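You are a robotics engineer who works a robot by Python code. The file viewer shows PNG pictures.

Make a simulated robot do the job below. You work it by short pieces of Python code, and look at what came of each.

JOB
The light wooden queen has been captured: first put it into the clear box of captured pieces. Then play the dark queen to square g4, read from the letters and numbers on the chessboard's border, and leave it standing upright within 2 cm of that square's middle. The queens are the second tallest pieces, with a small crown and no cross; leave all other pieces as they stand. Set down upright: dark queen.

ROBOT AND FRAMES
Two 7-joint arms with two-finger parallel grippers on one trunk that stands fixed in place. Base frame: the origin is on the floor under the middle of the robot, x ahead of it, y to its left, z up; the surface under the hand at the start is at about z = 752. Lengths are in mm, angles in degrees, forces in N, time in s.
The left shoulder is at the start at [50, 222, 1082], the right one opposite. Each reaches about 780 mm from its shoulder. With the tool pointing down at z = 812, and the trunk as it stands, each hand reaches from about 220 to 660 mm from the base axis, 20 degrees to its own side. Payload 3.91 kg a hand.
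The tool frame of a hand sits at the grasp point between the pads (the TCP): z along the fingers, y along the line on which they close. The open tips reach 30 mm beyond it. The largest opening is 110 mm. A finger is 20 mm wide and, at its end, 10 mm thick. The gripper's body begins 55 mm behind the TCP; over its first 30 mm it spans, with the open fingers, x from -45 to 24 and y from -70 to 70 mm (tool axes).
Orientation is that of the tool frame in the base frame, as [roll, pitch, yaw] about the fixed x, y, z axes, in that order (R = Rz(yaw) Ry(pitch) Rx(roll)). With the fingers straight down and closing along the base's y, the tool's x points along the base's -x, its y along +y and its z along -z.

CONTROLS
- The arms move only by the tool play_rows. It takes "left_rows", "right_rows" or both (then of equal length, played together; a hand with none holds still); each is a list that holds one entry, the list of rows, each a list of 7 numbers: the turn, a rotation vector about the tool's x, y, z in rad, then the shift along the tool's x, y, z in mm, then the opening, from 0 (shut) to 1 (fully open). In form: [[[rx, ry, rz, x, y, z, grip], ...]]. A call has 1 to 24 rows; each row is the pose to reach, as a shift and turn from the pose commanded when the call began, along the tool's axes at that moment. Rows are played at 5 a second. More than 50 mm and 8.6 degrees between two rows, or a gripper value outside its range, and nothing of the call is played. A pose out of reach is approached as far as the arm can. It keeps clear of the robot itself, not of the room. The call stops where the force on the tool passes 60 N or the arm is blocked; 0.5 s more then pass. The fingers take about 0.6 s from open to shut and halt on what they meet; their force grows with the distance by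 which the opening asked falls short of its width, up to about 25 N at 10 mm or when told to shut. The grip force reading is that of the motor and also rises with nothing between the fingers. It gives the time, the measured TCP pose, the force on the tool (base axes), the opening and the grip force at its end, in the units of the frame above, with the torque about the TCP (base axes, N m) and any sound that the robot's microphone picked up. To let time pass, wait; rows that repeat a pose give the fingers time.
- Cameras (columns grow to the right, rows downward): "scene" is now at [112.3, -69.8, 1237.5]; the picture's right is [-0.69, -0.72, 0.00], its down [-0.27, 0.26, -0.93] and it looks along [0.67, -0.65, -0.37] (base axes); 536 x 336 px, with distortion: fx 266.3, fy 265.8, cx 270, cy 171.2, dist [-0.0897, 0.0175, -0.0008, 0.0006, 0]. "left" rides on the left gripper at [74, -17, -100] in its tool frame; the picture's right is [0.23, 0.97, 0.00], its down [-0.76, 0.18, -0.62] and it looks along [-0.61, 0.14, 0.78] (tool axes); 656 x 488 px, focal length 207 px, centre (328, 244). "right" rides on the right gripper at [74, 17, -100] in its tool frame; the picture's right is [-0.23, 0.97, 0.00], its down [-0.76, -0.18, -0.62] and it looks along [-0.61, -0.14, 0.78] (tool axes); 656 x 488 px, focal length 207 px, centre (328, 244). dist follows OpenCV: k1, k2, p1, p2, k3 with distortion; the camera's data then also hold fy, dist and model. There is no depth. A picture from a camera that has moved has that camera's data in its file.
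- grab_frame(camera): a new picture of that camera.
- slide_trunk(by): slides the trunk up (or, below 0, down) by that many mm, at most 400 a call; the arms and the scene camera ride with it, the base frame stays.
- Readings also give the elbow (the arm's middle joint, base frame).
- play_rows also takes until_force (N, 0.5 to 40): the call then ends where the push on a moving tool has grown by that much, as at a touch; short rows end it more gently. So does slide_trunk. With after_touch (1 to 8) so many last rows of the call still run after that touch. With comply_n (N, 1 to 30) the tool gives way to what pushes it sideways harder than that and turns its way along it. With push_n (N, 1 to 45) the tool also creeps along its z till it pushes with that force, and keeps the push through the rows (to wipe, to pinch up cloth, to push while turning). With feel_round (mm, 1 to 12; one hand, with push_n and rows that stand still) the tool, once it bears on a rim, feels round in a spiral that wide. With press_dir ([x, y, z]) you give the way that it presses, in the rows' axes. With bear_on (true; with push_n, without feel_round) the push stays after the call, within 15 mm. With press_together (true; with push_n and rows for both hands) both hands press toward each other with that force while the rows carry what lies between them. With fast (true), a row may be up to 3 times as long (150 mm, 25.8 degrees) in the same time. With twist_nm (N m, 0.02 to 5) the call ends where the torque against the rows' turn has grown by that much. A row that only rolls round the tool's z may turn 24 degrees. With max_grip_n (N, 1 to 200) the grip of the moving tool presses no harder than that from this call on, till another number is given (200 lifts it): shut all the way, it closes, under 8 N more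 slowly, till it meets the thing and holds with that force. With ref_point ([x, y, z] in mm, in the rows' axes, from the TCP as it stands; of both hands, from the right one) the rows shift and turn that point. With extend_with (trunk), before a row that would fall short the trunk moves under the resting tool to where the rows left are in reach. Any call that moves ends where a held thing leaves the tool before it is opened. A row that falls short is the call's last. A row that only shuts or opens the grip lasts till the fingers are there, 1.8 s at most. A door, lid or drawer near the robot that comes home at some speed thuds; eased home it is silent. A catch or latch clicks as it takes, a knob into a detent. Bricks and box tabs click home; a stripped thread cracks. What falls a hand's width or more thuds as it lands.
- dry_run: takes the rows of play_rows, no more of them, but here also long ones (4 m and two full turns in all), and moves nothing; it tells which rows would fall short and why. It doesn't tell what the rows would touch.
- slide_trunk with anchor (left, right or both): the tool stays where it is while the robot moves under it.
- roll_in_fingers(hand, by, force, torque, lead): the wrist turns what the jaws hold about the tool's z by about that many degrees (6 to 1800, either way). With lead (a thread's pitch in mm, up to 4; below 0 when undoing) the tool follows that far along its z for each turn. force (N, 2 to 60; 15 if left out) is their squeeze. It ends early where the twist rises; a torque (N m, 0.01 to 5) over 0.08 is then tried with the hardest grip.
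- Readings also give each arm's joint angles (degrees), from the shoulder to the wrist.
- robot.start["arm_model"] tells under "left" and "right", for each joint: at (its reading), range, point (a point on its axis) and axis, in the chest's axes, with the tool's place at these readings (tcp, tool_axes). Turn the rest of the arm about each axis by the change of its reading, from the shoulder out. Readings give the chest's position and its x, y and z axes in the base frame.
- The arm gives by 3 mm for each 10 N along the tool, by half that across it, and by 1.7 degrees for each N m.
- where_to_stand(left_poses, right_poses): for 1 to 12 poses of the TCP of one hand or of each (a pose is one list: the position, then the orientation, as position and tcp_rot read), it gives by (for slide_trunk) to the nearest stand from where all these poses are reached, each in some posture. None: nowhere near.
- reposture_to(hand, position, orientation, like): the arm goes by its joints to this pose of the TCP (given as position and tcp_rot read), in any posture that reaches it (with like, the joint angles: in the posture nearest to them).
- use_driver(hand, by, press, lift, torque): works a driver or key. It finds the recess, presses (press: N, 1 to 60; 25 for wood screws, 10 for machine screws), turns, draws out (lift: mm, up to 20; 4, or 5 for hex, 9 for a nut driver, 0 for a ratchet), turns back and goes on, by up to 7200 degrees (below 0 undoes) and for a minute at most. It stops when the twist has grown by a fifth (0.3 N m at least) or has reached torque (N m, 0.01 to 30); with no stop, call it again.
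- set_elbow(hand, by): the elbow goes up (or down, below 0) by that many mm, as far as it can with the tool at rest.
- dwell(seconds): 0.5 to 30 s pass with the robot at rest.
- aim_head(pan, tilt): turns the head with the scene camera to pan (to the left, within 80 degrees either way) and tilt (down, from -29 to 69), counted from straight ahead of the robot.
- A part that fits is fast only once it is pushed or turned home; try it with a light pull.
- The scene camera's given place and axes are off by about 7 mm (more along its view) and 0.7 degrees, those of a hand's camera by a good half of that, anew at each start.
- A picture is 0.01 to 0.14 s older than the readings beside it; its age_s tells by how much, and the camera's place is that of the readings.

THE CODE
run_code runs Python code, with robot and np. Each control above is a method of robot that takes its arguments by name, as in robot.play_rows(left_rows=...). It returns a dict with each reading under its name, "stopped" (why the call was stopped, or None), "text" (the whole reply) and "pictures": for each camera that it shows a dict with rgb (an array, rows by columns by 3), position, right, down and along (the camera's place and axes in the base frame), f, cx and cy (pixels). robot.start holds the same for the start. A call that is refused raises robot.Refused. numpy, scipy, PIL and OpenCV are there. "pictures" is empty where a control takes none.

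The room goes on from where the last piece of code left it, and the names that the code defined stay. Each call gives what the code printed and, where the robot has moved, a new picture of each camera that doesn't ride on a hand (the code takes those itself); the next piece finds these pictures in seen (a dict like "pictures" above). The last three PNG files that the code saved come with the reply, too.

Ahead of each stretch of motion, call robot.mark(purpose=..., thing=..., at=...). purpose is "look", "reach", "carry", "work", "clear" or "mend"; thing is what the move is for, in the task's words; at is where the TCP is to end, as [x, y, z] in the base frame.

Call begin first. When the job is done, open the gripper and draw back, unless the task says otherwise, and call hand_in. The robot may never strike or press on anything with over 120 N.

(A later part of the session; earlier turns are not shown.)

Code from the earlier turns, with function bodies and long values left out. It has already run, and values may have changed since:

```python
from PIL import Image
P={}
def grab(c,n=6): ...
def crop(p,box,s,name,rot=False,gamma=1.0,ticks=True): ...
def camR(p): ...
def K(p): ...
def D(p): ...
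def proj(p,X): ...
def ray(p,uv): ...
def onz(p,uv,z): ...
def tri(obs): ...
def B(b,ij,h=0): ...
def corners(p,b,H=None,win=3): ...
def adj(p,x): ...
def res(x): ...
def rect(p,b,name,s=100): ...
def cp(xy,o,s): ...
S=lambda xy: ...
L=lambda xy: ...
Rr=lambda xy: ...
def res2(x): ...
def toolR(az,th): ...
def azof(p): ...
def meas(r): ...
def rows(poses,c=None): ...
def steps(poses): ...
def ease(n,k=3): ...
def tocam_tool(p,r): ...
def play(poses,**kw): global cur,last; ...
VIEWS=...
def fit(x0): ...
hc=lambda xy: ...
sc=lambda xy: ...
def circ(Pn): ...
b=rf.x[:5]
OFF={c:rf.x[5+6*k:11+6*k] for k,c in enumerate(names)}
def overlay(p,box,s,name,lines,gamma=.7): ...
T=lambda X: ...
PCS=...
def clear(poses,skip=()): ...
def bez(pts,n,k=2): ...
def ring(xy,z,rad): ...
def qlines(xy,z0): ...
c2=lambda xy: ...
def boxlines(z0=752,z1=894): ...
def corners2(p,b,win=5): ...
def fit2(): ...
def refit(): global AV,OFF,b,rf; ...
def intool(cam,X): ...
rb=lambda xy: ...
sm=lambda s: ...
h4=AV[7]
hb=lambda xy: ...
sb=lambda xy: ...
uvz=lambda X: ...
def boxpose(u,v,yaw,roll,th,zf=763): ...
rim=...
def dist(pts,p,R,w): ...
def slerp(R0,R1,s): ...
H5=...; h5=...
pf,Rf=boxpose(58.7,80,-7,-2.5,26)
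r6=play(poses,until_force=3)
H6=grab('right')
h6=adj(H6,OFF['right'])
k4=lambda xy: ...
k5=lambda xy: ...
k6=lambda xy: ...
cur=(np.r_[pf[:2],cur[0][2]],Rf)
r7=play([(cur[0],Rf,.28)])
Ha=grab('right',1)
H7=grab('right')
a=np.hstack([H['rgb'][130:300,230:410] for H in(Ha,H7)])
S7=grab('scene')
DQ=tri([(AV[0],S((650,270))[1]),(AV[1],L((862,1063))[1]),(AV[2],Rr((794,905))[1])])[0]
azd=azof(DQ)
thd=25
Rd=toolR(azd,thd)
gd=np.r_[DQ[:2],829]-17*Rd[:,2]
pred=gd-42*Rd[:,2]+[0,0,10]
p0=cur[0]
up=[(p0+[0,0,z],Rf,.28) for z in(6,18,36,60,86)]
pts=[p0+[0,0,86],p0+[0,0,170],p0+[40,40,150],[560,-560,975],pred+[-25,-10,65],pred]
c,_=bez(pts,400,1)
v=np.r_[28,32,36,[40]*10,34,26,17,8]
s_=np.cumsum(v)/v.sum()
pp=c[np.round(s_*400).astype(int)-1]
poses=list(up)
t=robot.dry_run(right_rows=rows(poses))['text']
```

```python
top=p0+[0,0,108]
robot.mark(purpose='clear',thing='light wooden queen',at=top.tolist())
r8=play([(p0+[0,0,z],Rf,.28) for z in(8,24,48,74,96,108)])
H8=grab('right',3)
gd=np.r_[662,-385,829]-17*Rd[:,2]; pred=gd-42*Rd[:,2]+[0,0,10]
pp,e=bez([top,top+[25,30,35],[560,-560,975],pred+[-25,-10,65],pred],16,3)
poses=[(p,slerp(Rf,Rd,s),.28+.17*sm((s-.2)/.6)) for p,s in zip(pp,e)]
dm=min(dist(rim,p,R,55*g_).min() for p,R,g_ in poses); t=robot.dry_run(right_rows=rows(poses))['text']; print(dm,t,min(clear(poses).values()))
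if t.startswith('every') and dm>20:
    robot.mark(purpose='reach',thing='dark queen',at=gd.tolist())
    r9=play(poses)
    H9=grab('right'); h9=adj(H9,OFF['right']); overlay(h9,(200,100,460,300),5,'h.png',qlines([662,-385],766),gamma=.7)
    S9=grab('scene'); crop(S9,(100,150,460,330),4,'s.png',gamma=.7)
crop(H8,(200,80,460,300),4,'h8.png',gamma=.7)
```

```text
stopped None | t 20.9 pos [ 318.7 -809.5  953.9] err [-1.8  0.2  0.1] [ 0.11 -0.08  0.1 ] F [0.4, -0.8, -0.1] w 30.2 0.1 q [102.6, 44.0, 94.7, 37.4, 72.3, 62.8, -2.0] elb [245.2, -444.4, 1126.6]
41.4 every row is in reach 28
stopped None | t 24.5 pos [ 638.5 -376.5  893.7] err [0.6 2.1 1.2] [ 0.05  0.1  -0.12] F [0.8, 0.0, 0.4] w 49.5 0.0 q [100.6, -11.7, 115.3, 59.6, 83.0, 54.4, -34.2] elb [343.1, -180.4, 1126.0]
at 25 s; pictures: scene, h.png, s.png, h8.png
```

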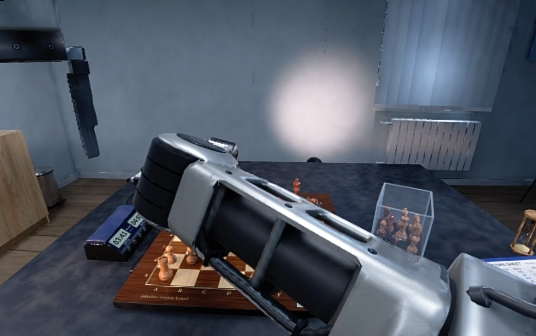

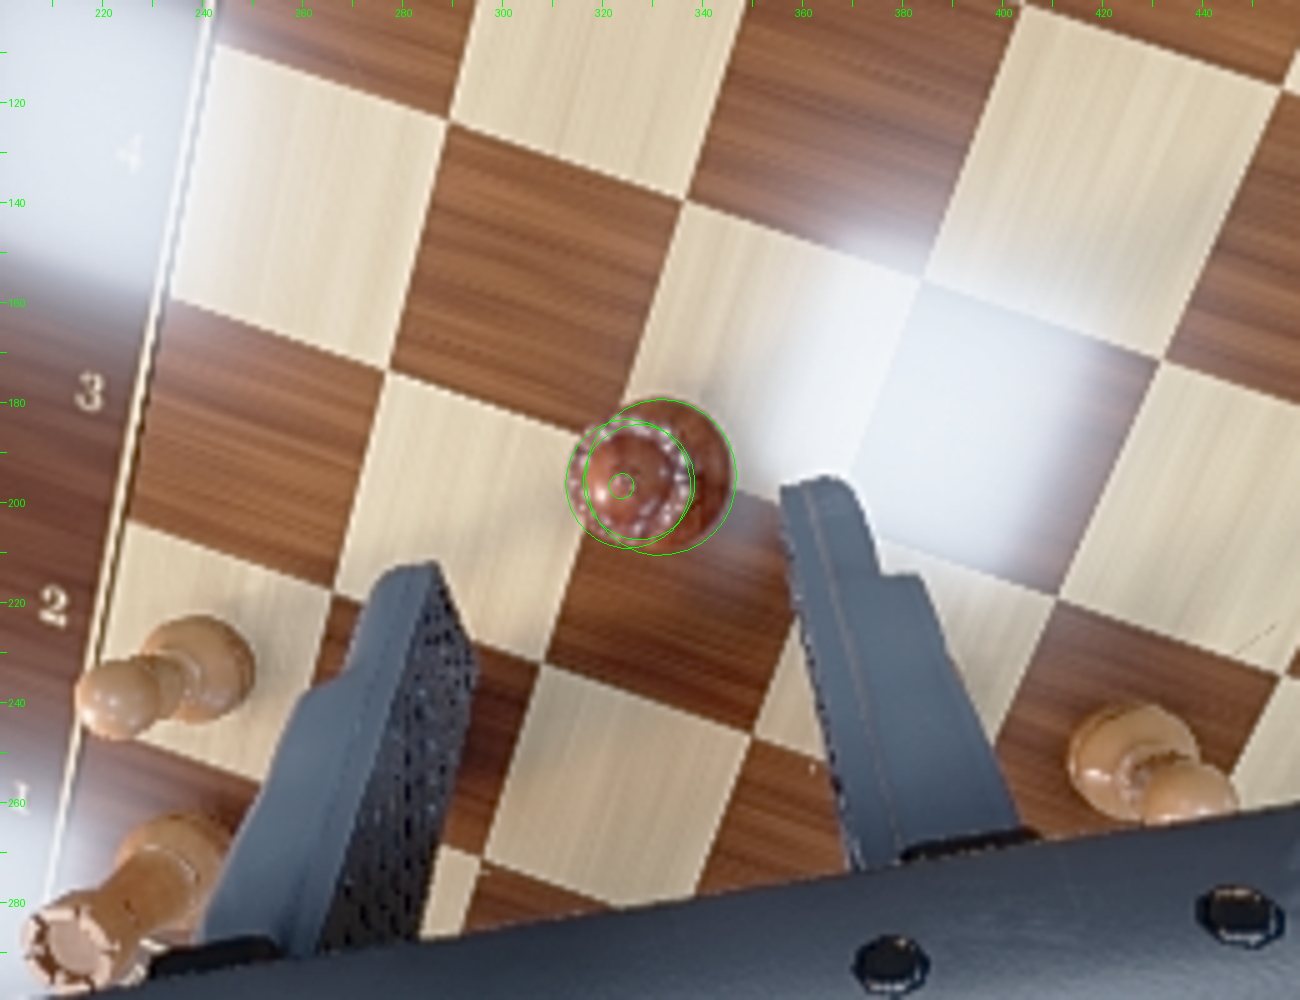

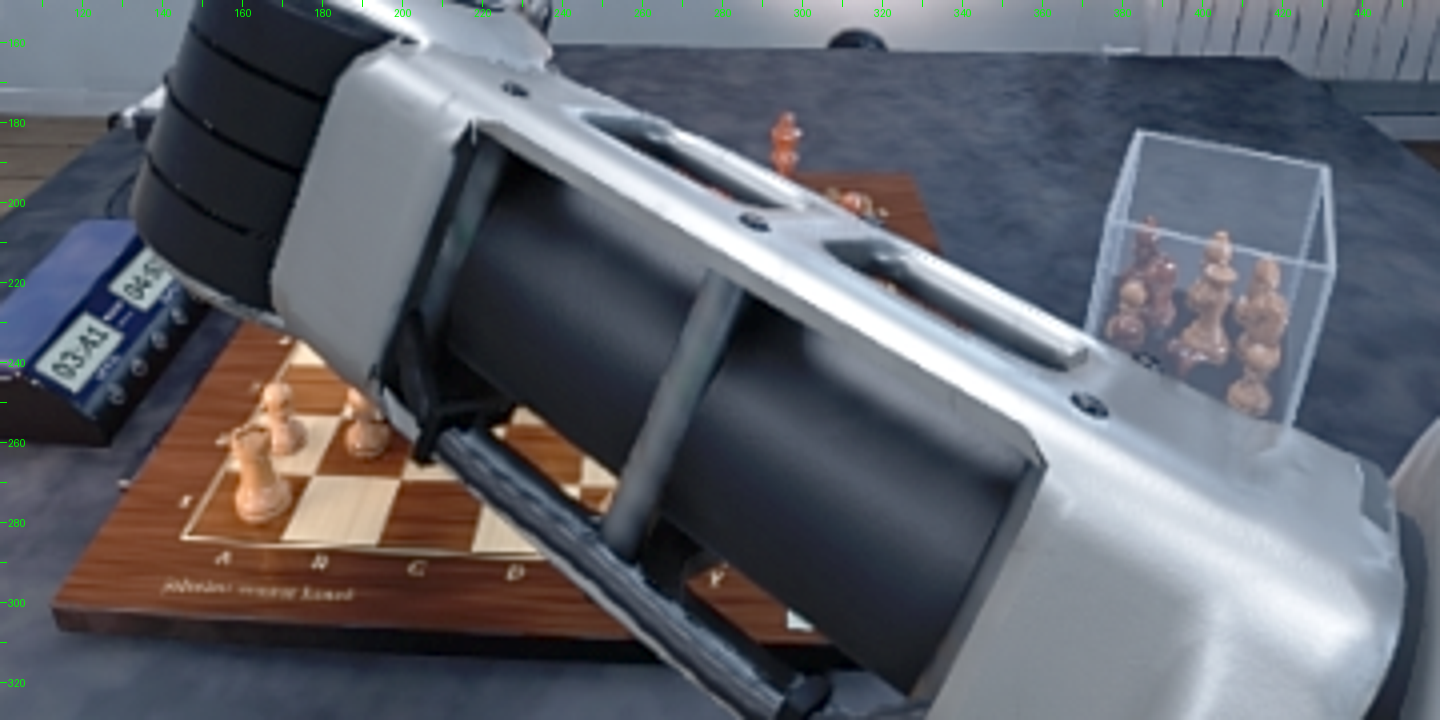

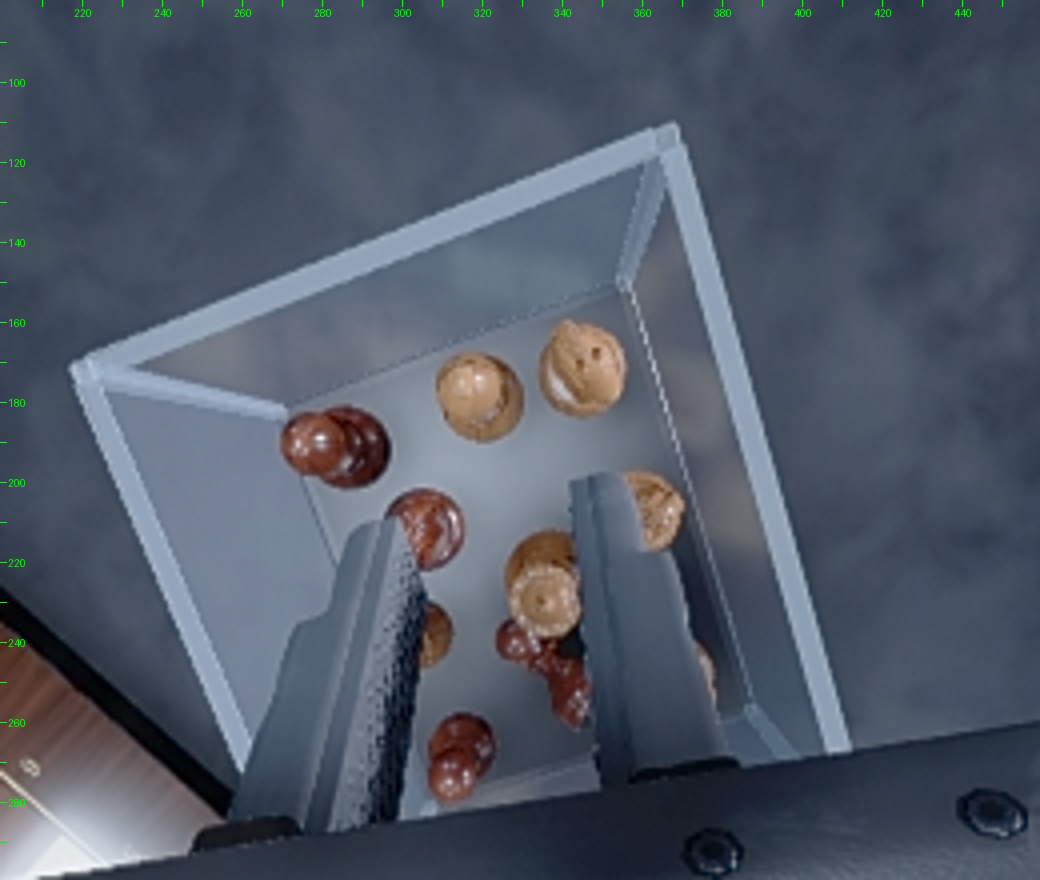

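```python
VIEWS.append(('right',H9,corners2(h9,b))); refit()
X=onz(AV[-1],cp((628,483),(200,100),5),837)[0]; t=intool(AV[-1],X); Xc=cur[0]+cur[1]@t; print(X,t,Xc)
DQxy=(X[:2]+Xc[:2])/2; PCS['DQ']=(DQxy,80,11)
gd=np.r_[DQxy,828.5]-17*Rd[:,2]
pp,e=bez([cur[0],gd],5); poses=[(p,Rd,.45-.07*s) for p,s in zip(pp,e)]
t=robot.dry_run(right_rows=rows(poses))['text']; print(t,clear(poses))
if t.startswith('every') and np.linalg.norm(DQxy-[662,-385])<4:
    robot.mark(purpose='reach',thing='dark queen',at=gd.tolist())
    r10=play(poses+[(gd,Rd,0)],max_grip_n=16)
    H10=grab('right'); h10=adj(H10,OFF['right']); crop(h10,(200,100,460,300),5,'h.png',gamma=.7)
```

```text
[ 636.55373093 -493.97432695  770.55172594   -2.35699515   54.9260991 ] [ 9.65064701 29.85506679] 0.39253985300496097
scene [1.3 3.1 8.8] [ 0.09 -0.37 -0.61]
left [ 1.   0.3 -0.8] [-0.05 -0.14 -0.07]
right [ 4.2 -1.3 -3. ] [-0.14 -0.22  0.06]
0 scene [ 0.2 -0.1 -0.2] [ 0.   -0.02 -0.03] 0.22
1 left [-0.1  0.2  0.2] [-0.03 -0.09 -0.05] 0.22
2 right [-0.3  0.4  0.5] [-0.13  0.1   0.1 ] 0.21
3 right [ 1.2 -0.2  0.1] [ 0.03 -0.09  0.05] 0.33
4 scene [ 0.1 -0.2 -0.1] [-0.   -0.03 -0.06] 0.24
5 right [-0.8 -0.5 -0.5] [-0.06 -0.07  0.05] 0.25
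6 right [-1.1  0.3 -0.5] [ 0.09  0.   -0.  ] 0.22
7 right [-0.2  0.3  0.4] [-0.09 -0.06 -0.16] 0.2
8 scene [-0.  -0.  -0.2] [ 0.02 -0.02 -0.03] 0.31
9 right [1.1 0.1 0.1] [ 0.02 -0.04 -0.02] 0.22
[ 663.50737995 -385.002751    837.        ] [-0.10474485  0.87951033 62.87812018] [ 663.26535924 -386.24757499  835.4409624 ]
every row is in reach {'DQ': 10, 'Bd3': 33, 'Pe3': 81, 'Pd6': 113, 'Pb6': 142, 'Pa6': 161, 'Bf3': 115, 'K': 97, 'Pb2': 44, 'Pf2': 130, 'Pg2': 184, 'Ph2': 224, 'Nd7': 157}
stopped None | t 27.1 pos [ 655.6 -383.7  843.1] err [-0.8  0.1 -0.8] [-0.09  0.   -0.03] F [-0.9, 0.3, 0.1] w 20.2 15.3 q [93.1, -6.5, 115.1, 48.3, 83.1, 51.5, -29.4] elb [349.0, -204.0, 1089.0]
at 27 s; pictures: scene, h.png
```

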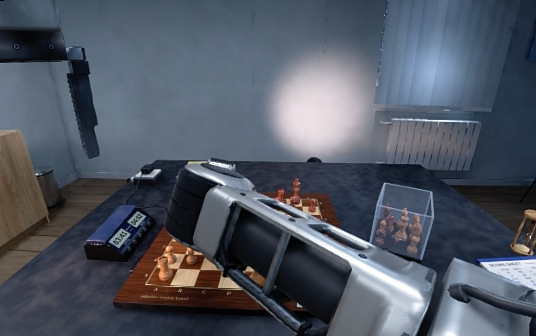

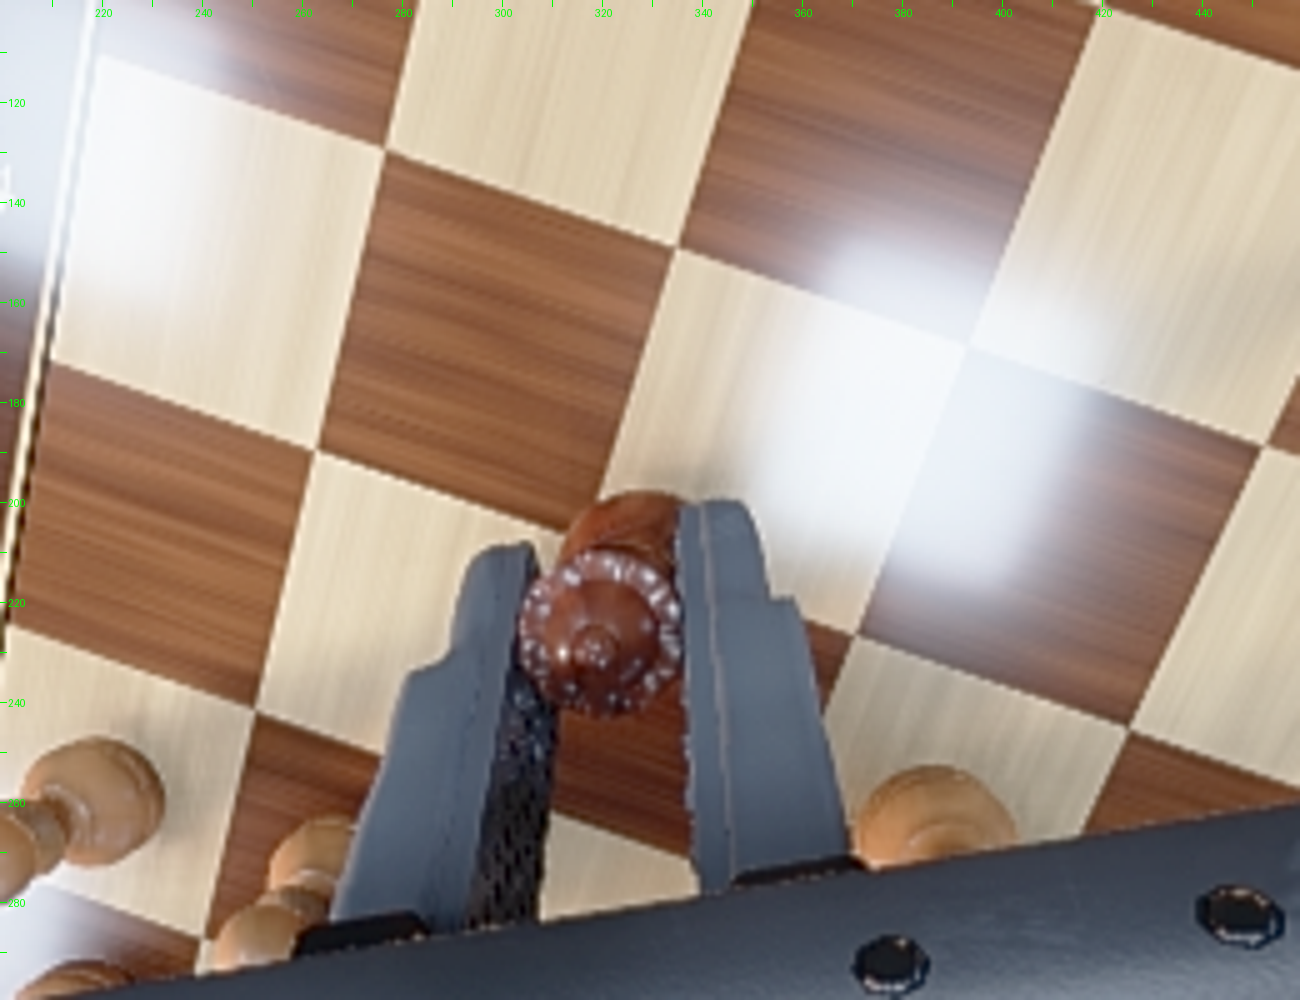

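```python
G4=B(b,(6.5,3.5))[0]; QBd=Rd.T@(np.r_[DQxy,b[2]]-gd)
az4=azof(G4); R4=toolR(az4,thd); p4=G4-R4@QBd; ov=p4+[0,0,12]; print(G4,p4)
side=(B(b,(3,3.6))-B(b,(3,3)))[0]
pp,e=bez([gd,gd+[0,0,100],gd+side+[0,0,110],p4+[0,0,105],p4+[0,0,100],ov],16,4)
poses=[(p,slerp(Rd,R4,(azof(p)-azof(gd))/(azof(p4)-azof(gd))),0) for p in pp]
cl=clear(poses,skip=('DQ',)); print(cl,steps(poses))
for p,R,_ in poses:
    q=p+R@QBd; print(round(q[2]-b[2]),round(min(np.linalg.norm(q[:2]-v[0]) for k,v in PCS.items() if k!='DQ')),end='; ')
t=robot.dry_run(right_rows=rows(poses+[(p4,R4,0)]))['text']; print(t)
if t.startswith('every') and min(cl.values())>15:
    robot.mark(purpose='carry',thing='dark queen',at=p4.tolist())
    r11=play(poses)
    H11=grab('right'); h11=adj(H11,OFF['right'])
    overlay(h11,(120,0,580,330),3,'h.png',[(B(b,[(6,3),(7,3),(7,4),(6,4),(6,3)]),'cyan'),(ring(G4,b[2]+15,17.5),'lime')],gamma=.8)
```

```text
[ 519.9757242  -571.55824731  770.55172594] [ 514.20977381 -567.27210609  843.90723238]
{'Bd3': 41, 'Pe3': 81, 'Pd6': 130, 'Pb6': 142, 'Pa6': 161, 'Bf3': 44, 'K': 97, 'Pb2': 61, 'Pf2': 83, 'Pg2': 74, 'Ph2': 78, 'Nd7': 168} [(7, np.float64(0.0)), (14, np.float64(0.0)), (20, np.float64(0.2)), (27, np.float64(0.9)), (27, np.float64(1.8)), (27, np.float64(2.3)), (27, np.float64(2.4)), (27, np.float64(2.5)), (27, np.float64(2.5)), (27, np.float64(2.5)), (27, np.float64(2.5)), (27, np.float64(2.3)), (27, np.float64(1.3)), (20, np.float64(0.3)), (14, np.float64(0.0)), (7, np.float64(0.0))]
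7 74; 20 74; 41 73; 66 67; 83 55; 93 45; 97 49; 99 49; 98 50; 95 53; 89 52; 76 61; 53 69; 32 71; 19 71; 12 71; every row is in reach
stopped None | t 30.8 pos [ 514.3 -567.8  856.2] err [ 0.1 -0.5  0.3] [ 0.31  0.1  -0.02] F [-0.8, 0.0, 0.6] w 20.2 14.5 q [100.2, 5.8, 115.6, 70.7, 88.9, 49.3, -43.7] elb [340.2, -270.3, 1124.4]
at 31 s; pictures: scene, h.png
```

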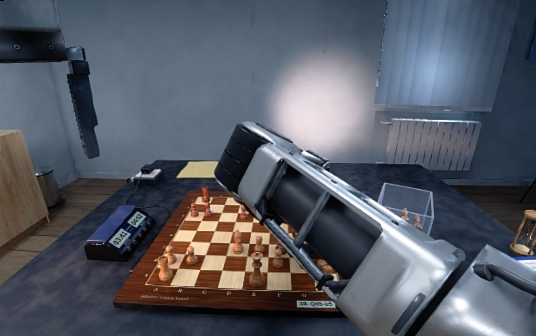

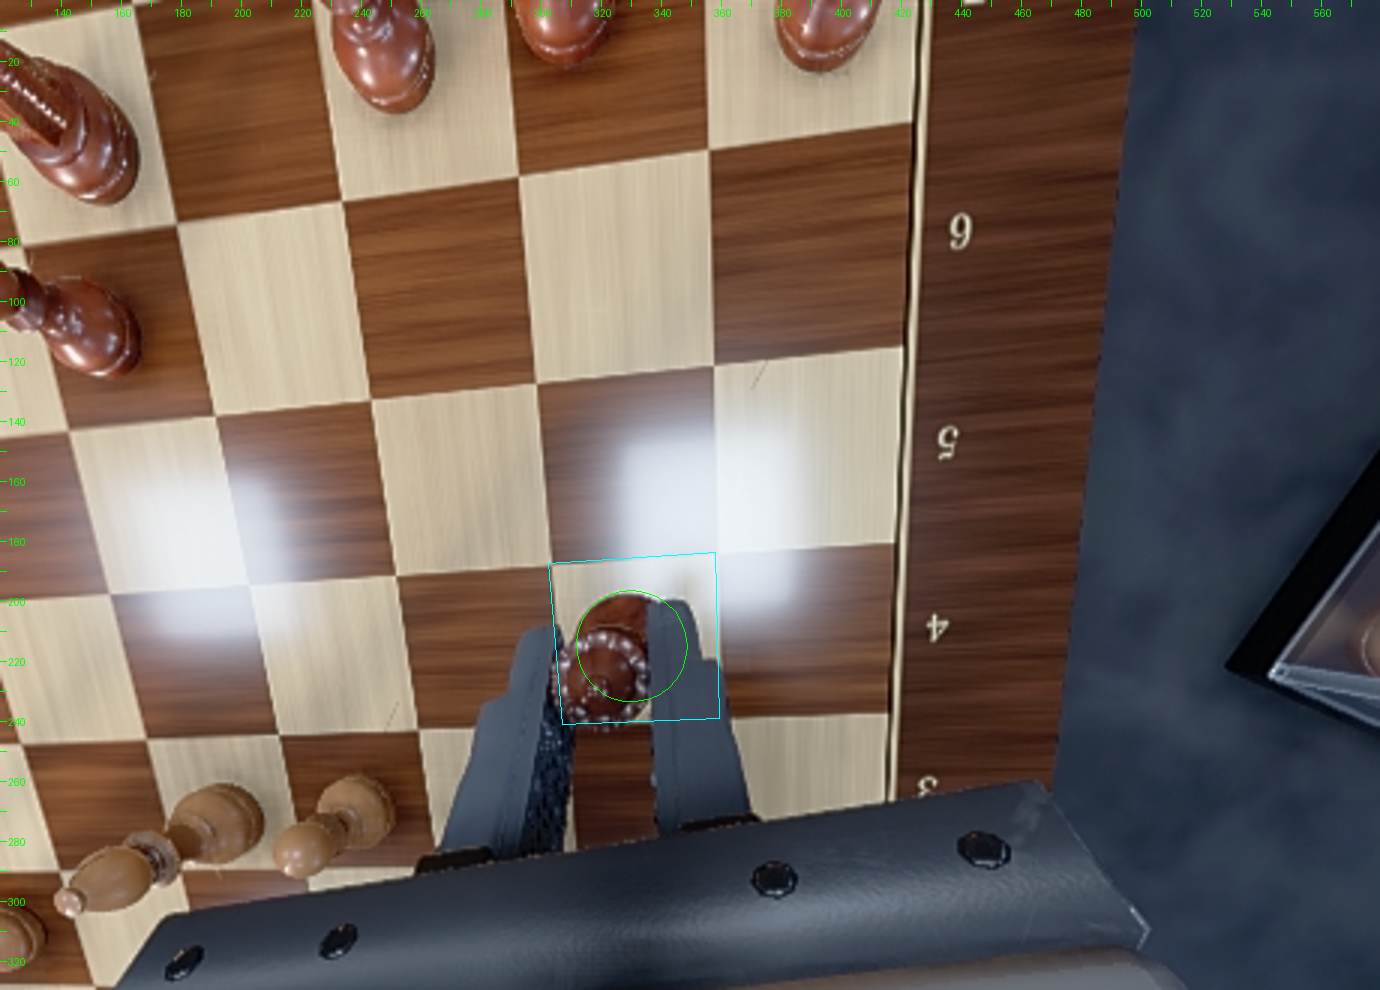

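```python
robot.mark(purpose='carry',thing='dark queen',at=p4.tolist())
r12=play([(p4+[0,0,z],R4,0) for z in(8,4,1.5,0,-1.5,-3,-4.5)],until_force=3)
if r12['stopped'] and abs(cur[0][2]-p4[2])<4:
    cur=(np.r_[p4[:2],cur[0][2]],R4)
    away=cur[0]-60*R4[:,2]+[-30,20,130]
    robot.mark(purpose='clear',thing='dark queen',at=away.tolist())
    r13=play([(cur[0],R4,.42)])
H13=grab('right'); h13=adj(H13,OFF['right'])
overlay(h13,(200,100,460,300),5,'h.png',[(B(b,[(6,3),(7,3),(7,4),(6,4),(6,3)]),'cyan')]+qlines(G4,767),gamma=.8)
```

```text
stopped stopped in row 7 (right hand): the force on the tool changed by as much as was asked; the commanded pose now lies on the row's line, as far along as the tool got | t 32.6 pos [ 514.9 -567.2  844. ] err [0.7 0.1 4.6] [ 0.31  0.1  -0.02] F [-0.2, -0.2, 0.2] w 20.2 14.8 q [98.9, 6.2, 116.4, 69.9, 89.8, 48.4, -44.0] elb [339.6, -272.7, 1117.6]
stopped None | t 33.1 pos [ 514.8 -567.3  843.9] err [ 0.6 -0.  -0.1] [ 0.31  0.1  -0.02] F [0.3, 0.6, 0.2] w 46.3 0.0 q [98.8, 6.2, 116.4, 70.0, 89.8, 48.4, -44.0] elb [339.6, -272.7, 1117.6]
at 33 s; pictures: scene, h.png
```

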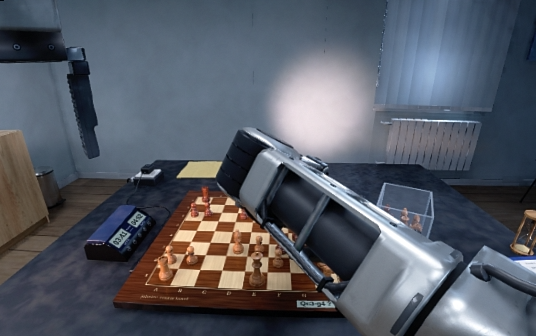

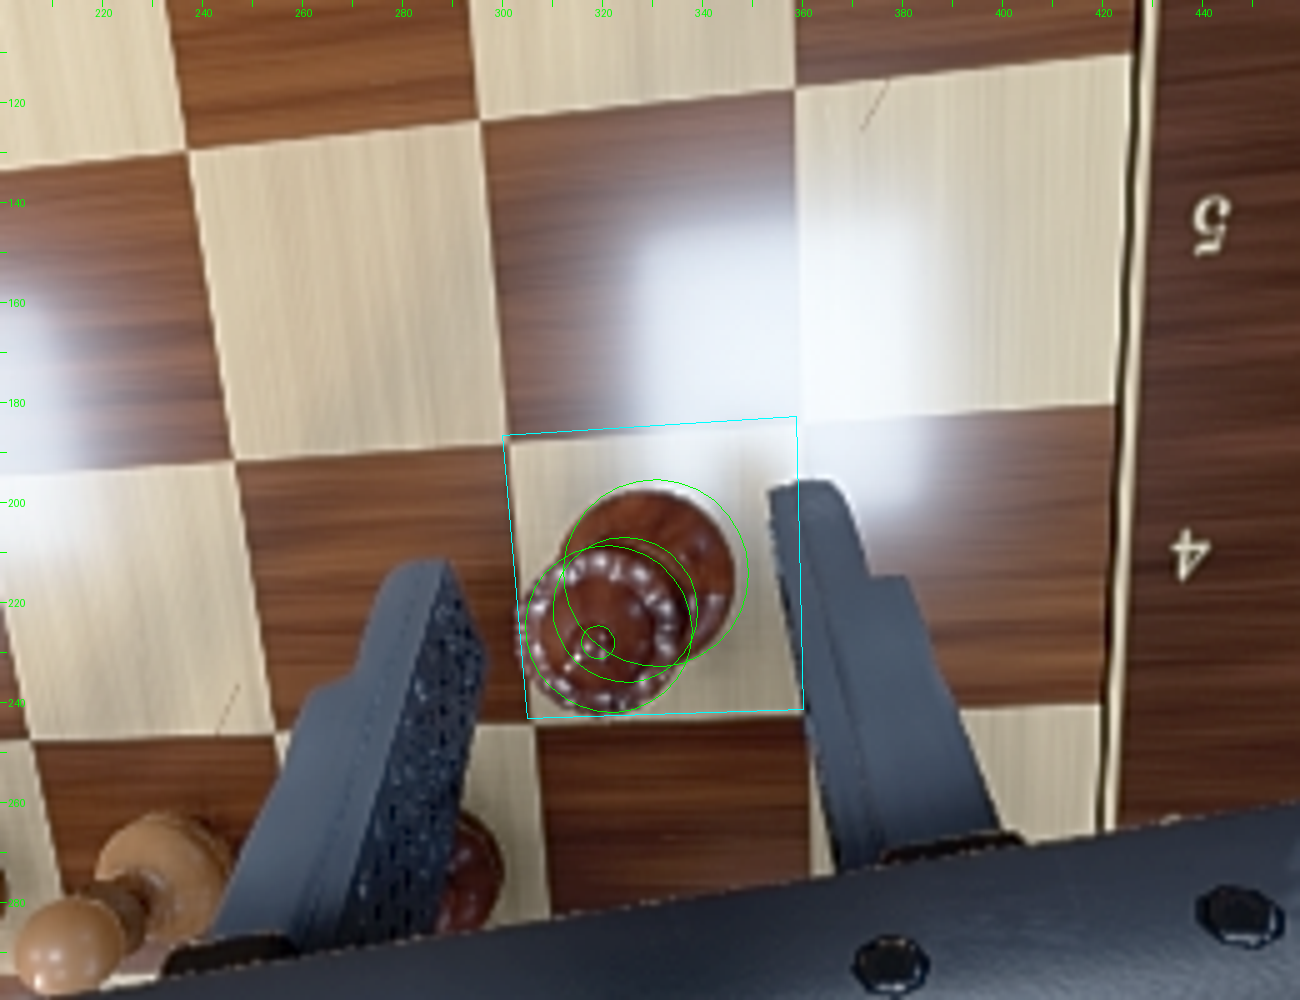

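```python
away=cur[0]+[-65,10,190]
pp,e=bez([cur[0],cur[0]-70*R4[:,2]+[0,0,25],away],8,3)
poses=[(p,R4,.42+.58*sm((s-.3)/.7)) for p,s in zip(pp,e)]
PCS['DQ']=(G4[:2],80,11); t=robot.dry_run(right_rows=rows(poses))['text']; print(t,clear(poses))
if t.startswith('every'):
    robot.mark(purpose='clear',thing='dark queen',at=away.tolist())
    r14=play(poses)
H14=grab('right'); crop(H14,(0,0,656,400),2,'h.png',gamma=.8)
S14=grab('scene'); crop(S14,(70,150,460,330),4,'s.png',gamma=.7)
L14=grab('left'); a=np.hstack([H['rgb'][0:280,0:300] for H in(P['left'],L14)]); Image.fromarray(a).resize((1800,840),Image.BICUBIC).save('l.png')
```

```text
every row is in reach {'DQ': 12, 'Bd3': 121, 'Pe3': 73, 'Pd6': 160, 'Pb6': 269, 'Pa6': 308, 'Bf3': 25, 'K': 105, 'Pb2': 238, 'Pf2': 75, 'Pg2': 64, 'Ph2': 68, 'Nd7': 181}
stopped None | t 35.1 pos [ 449.8 -556.8 1034.1] err [0.6 0.5 0.1] [-0.06  0.   -0.29] F [0.3, 0.3, -0.4] w 108.9 0.0 q [120.0, -2.0, 101.3, 85.2, 77.1, 65.5, -46.9] elb [309.8, -232.8, 1230.3]
at 35 s; pictures: scene, h.png, s.png, l.png
```

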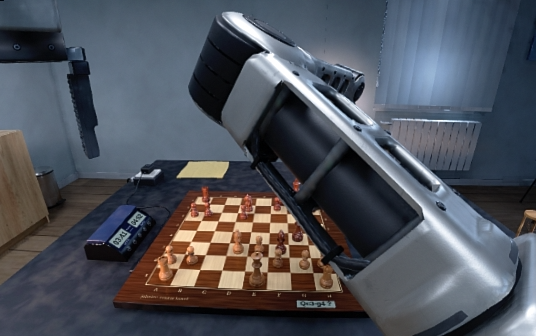

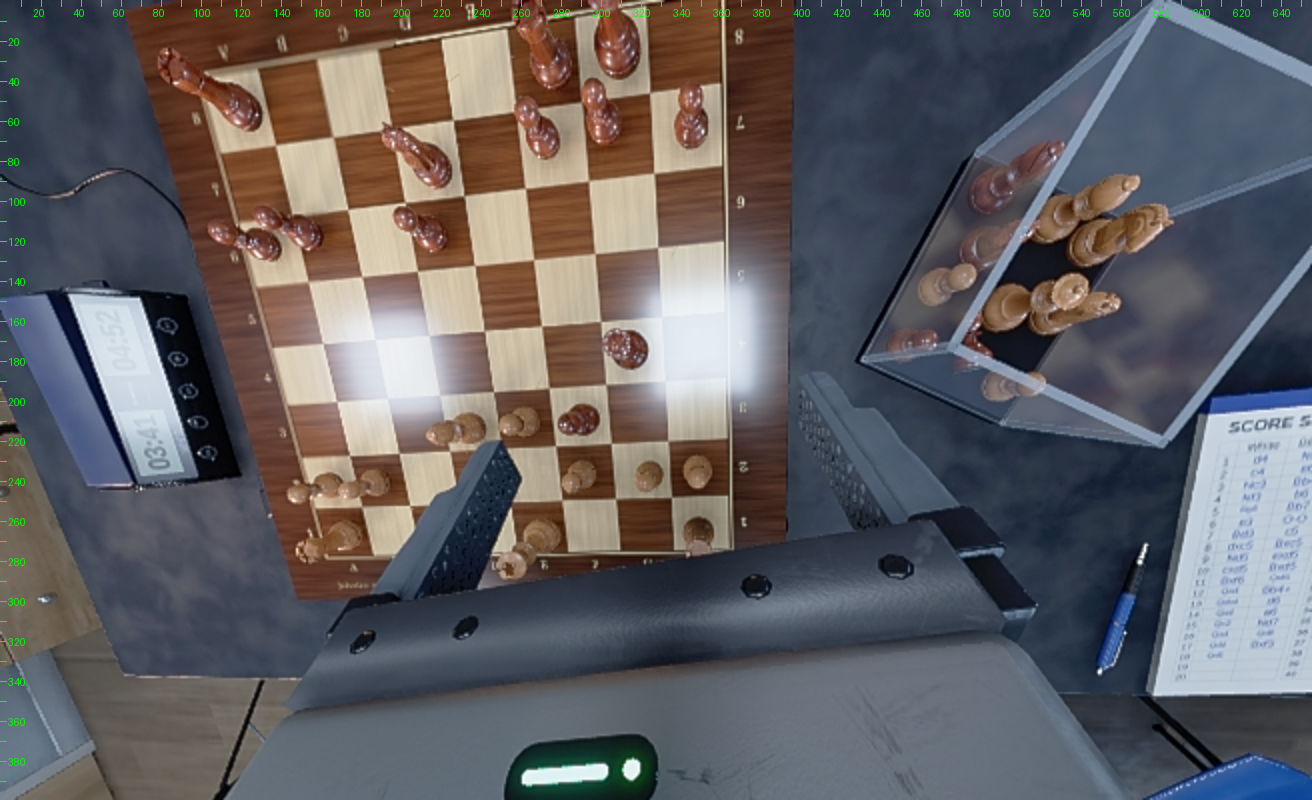

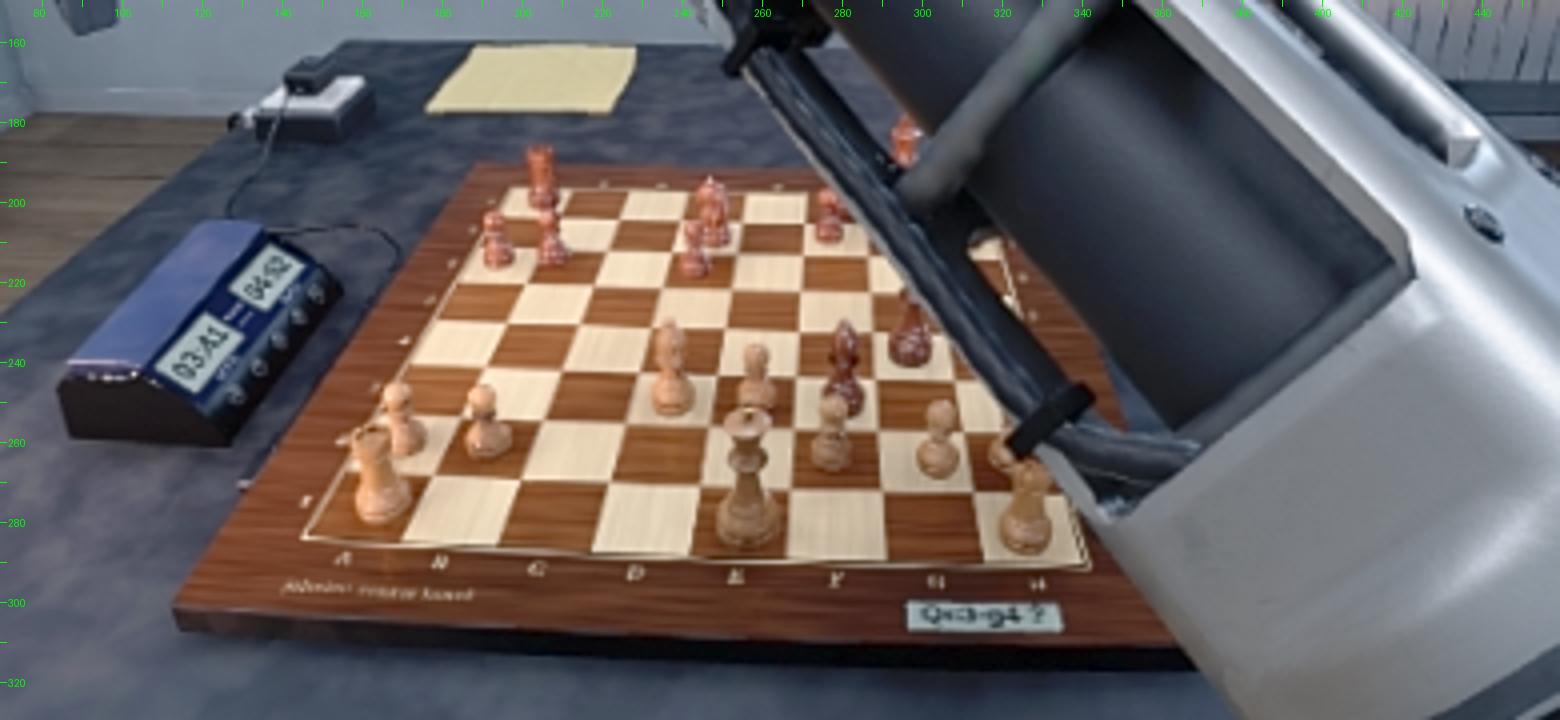

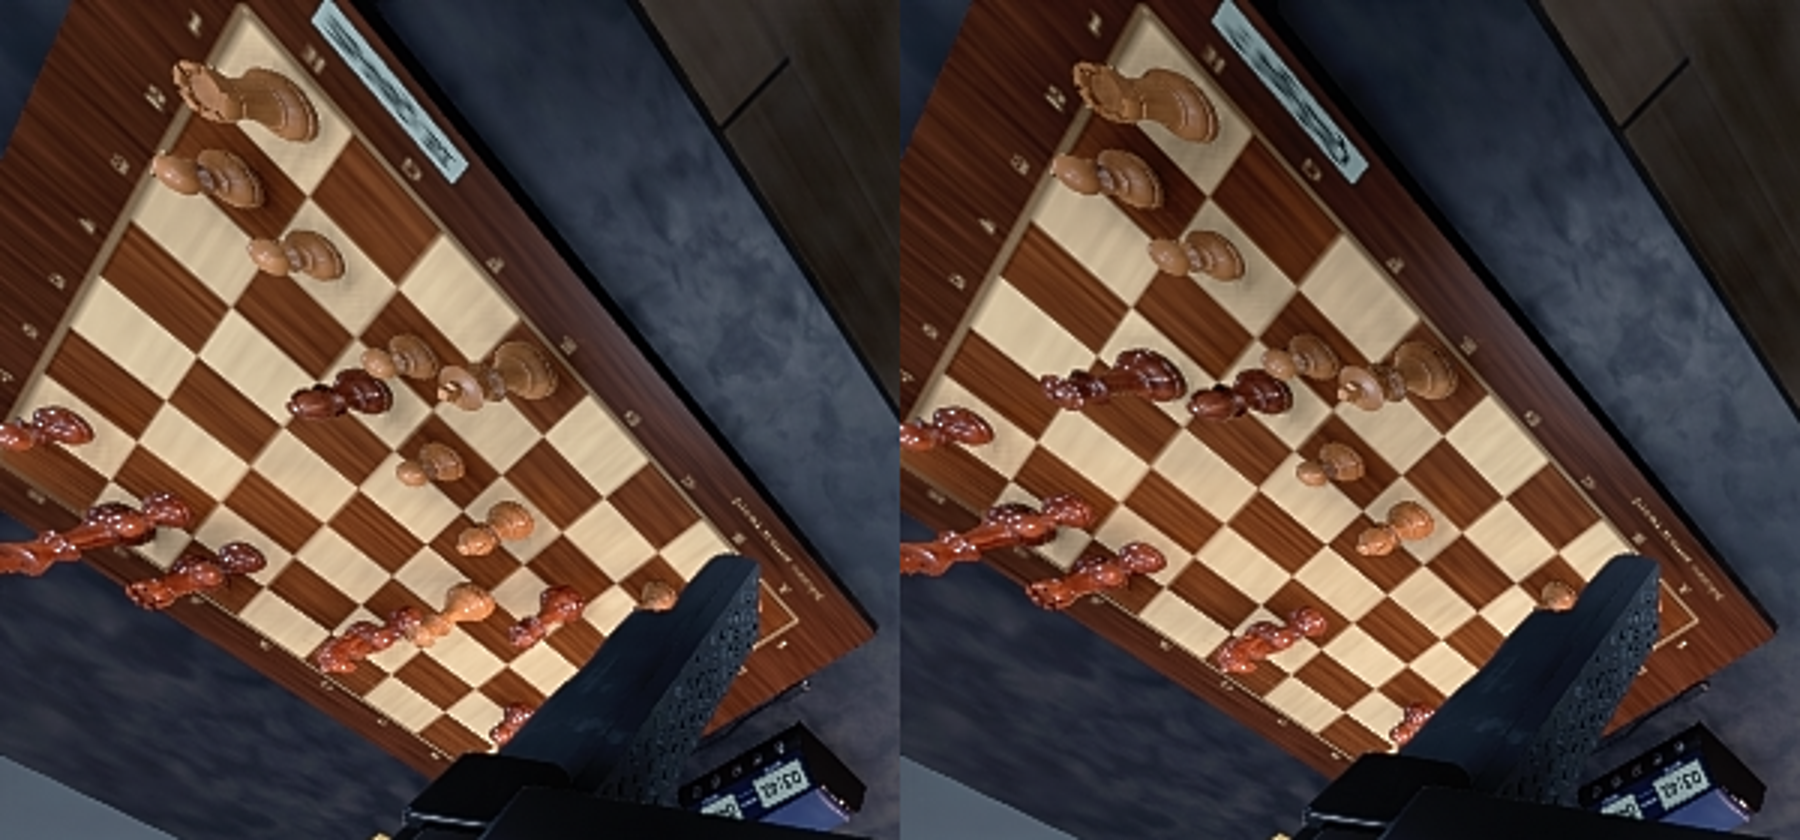

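Request:
hand_in()

```text
Handed in.
```

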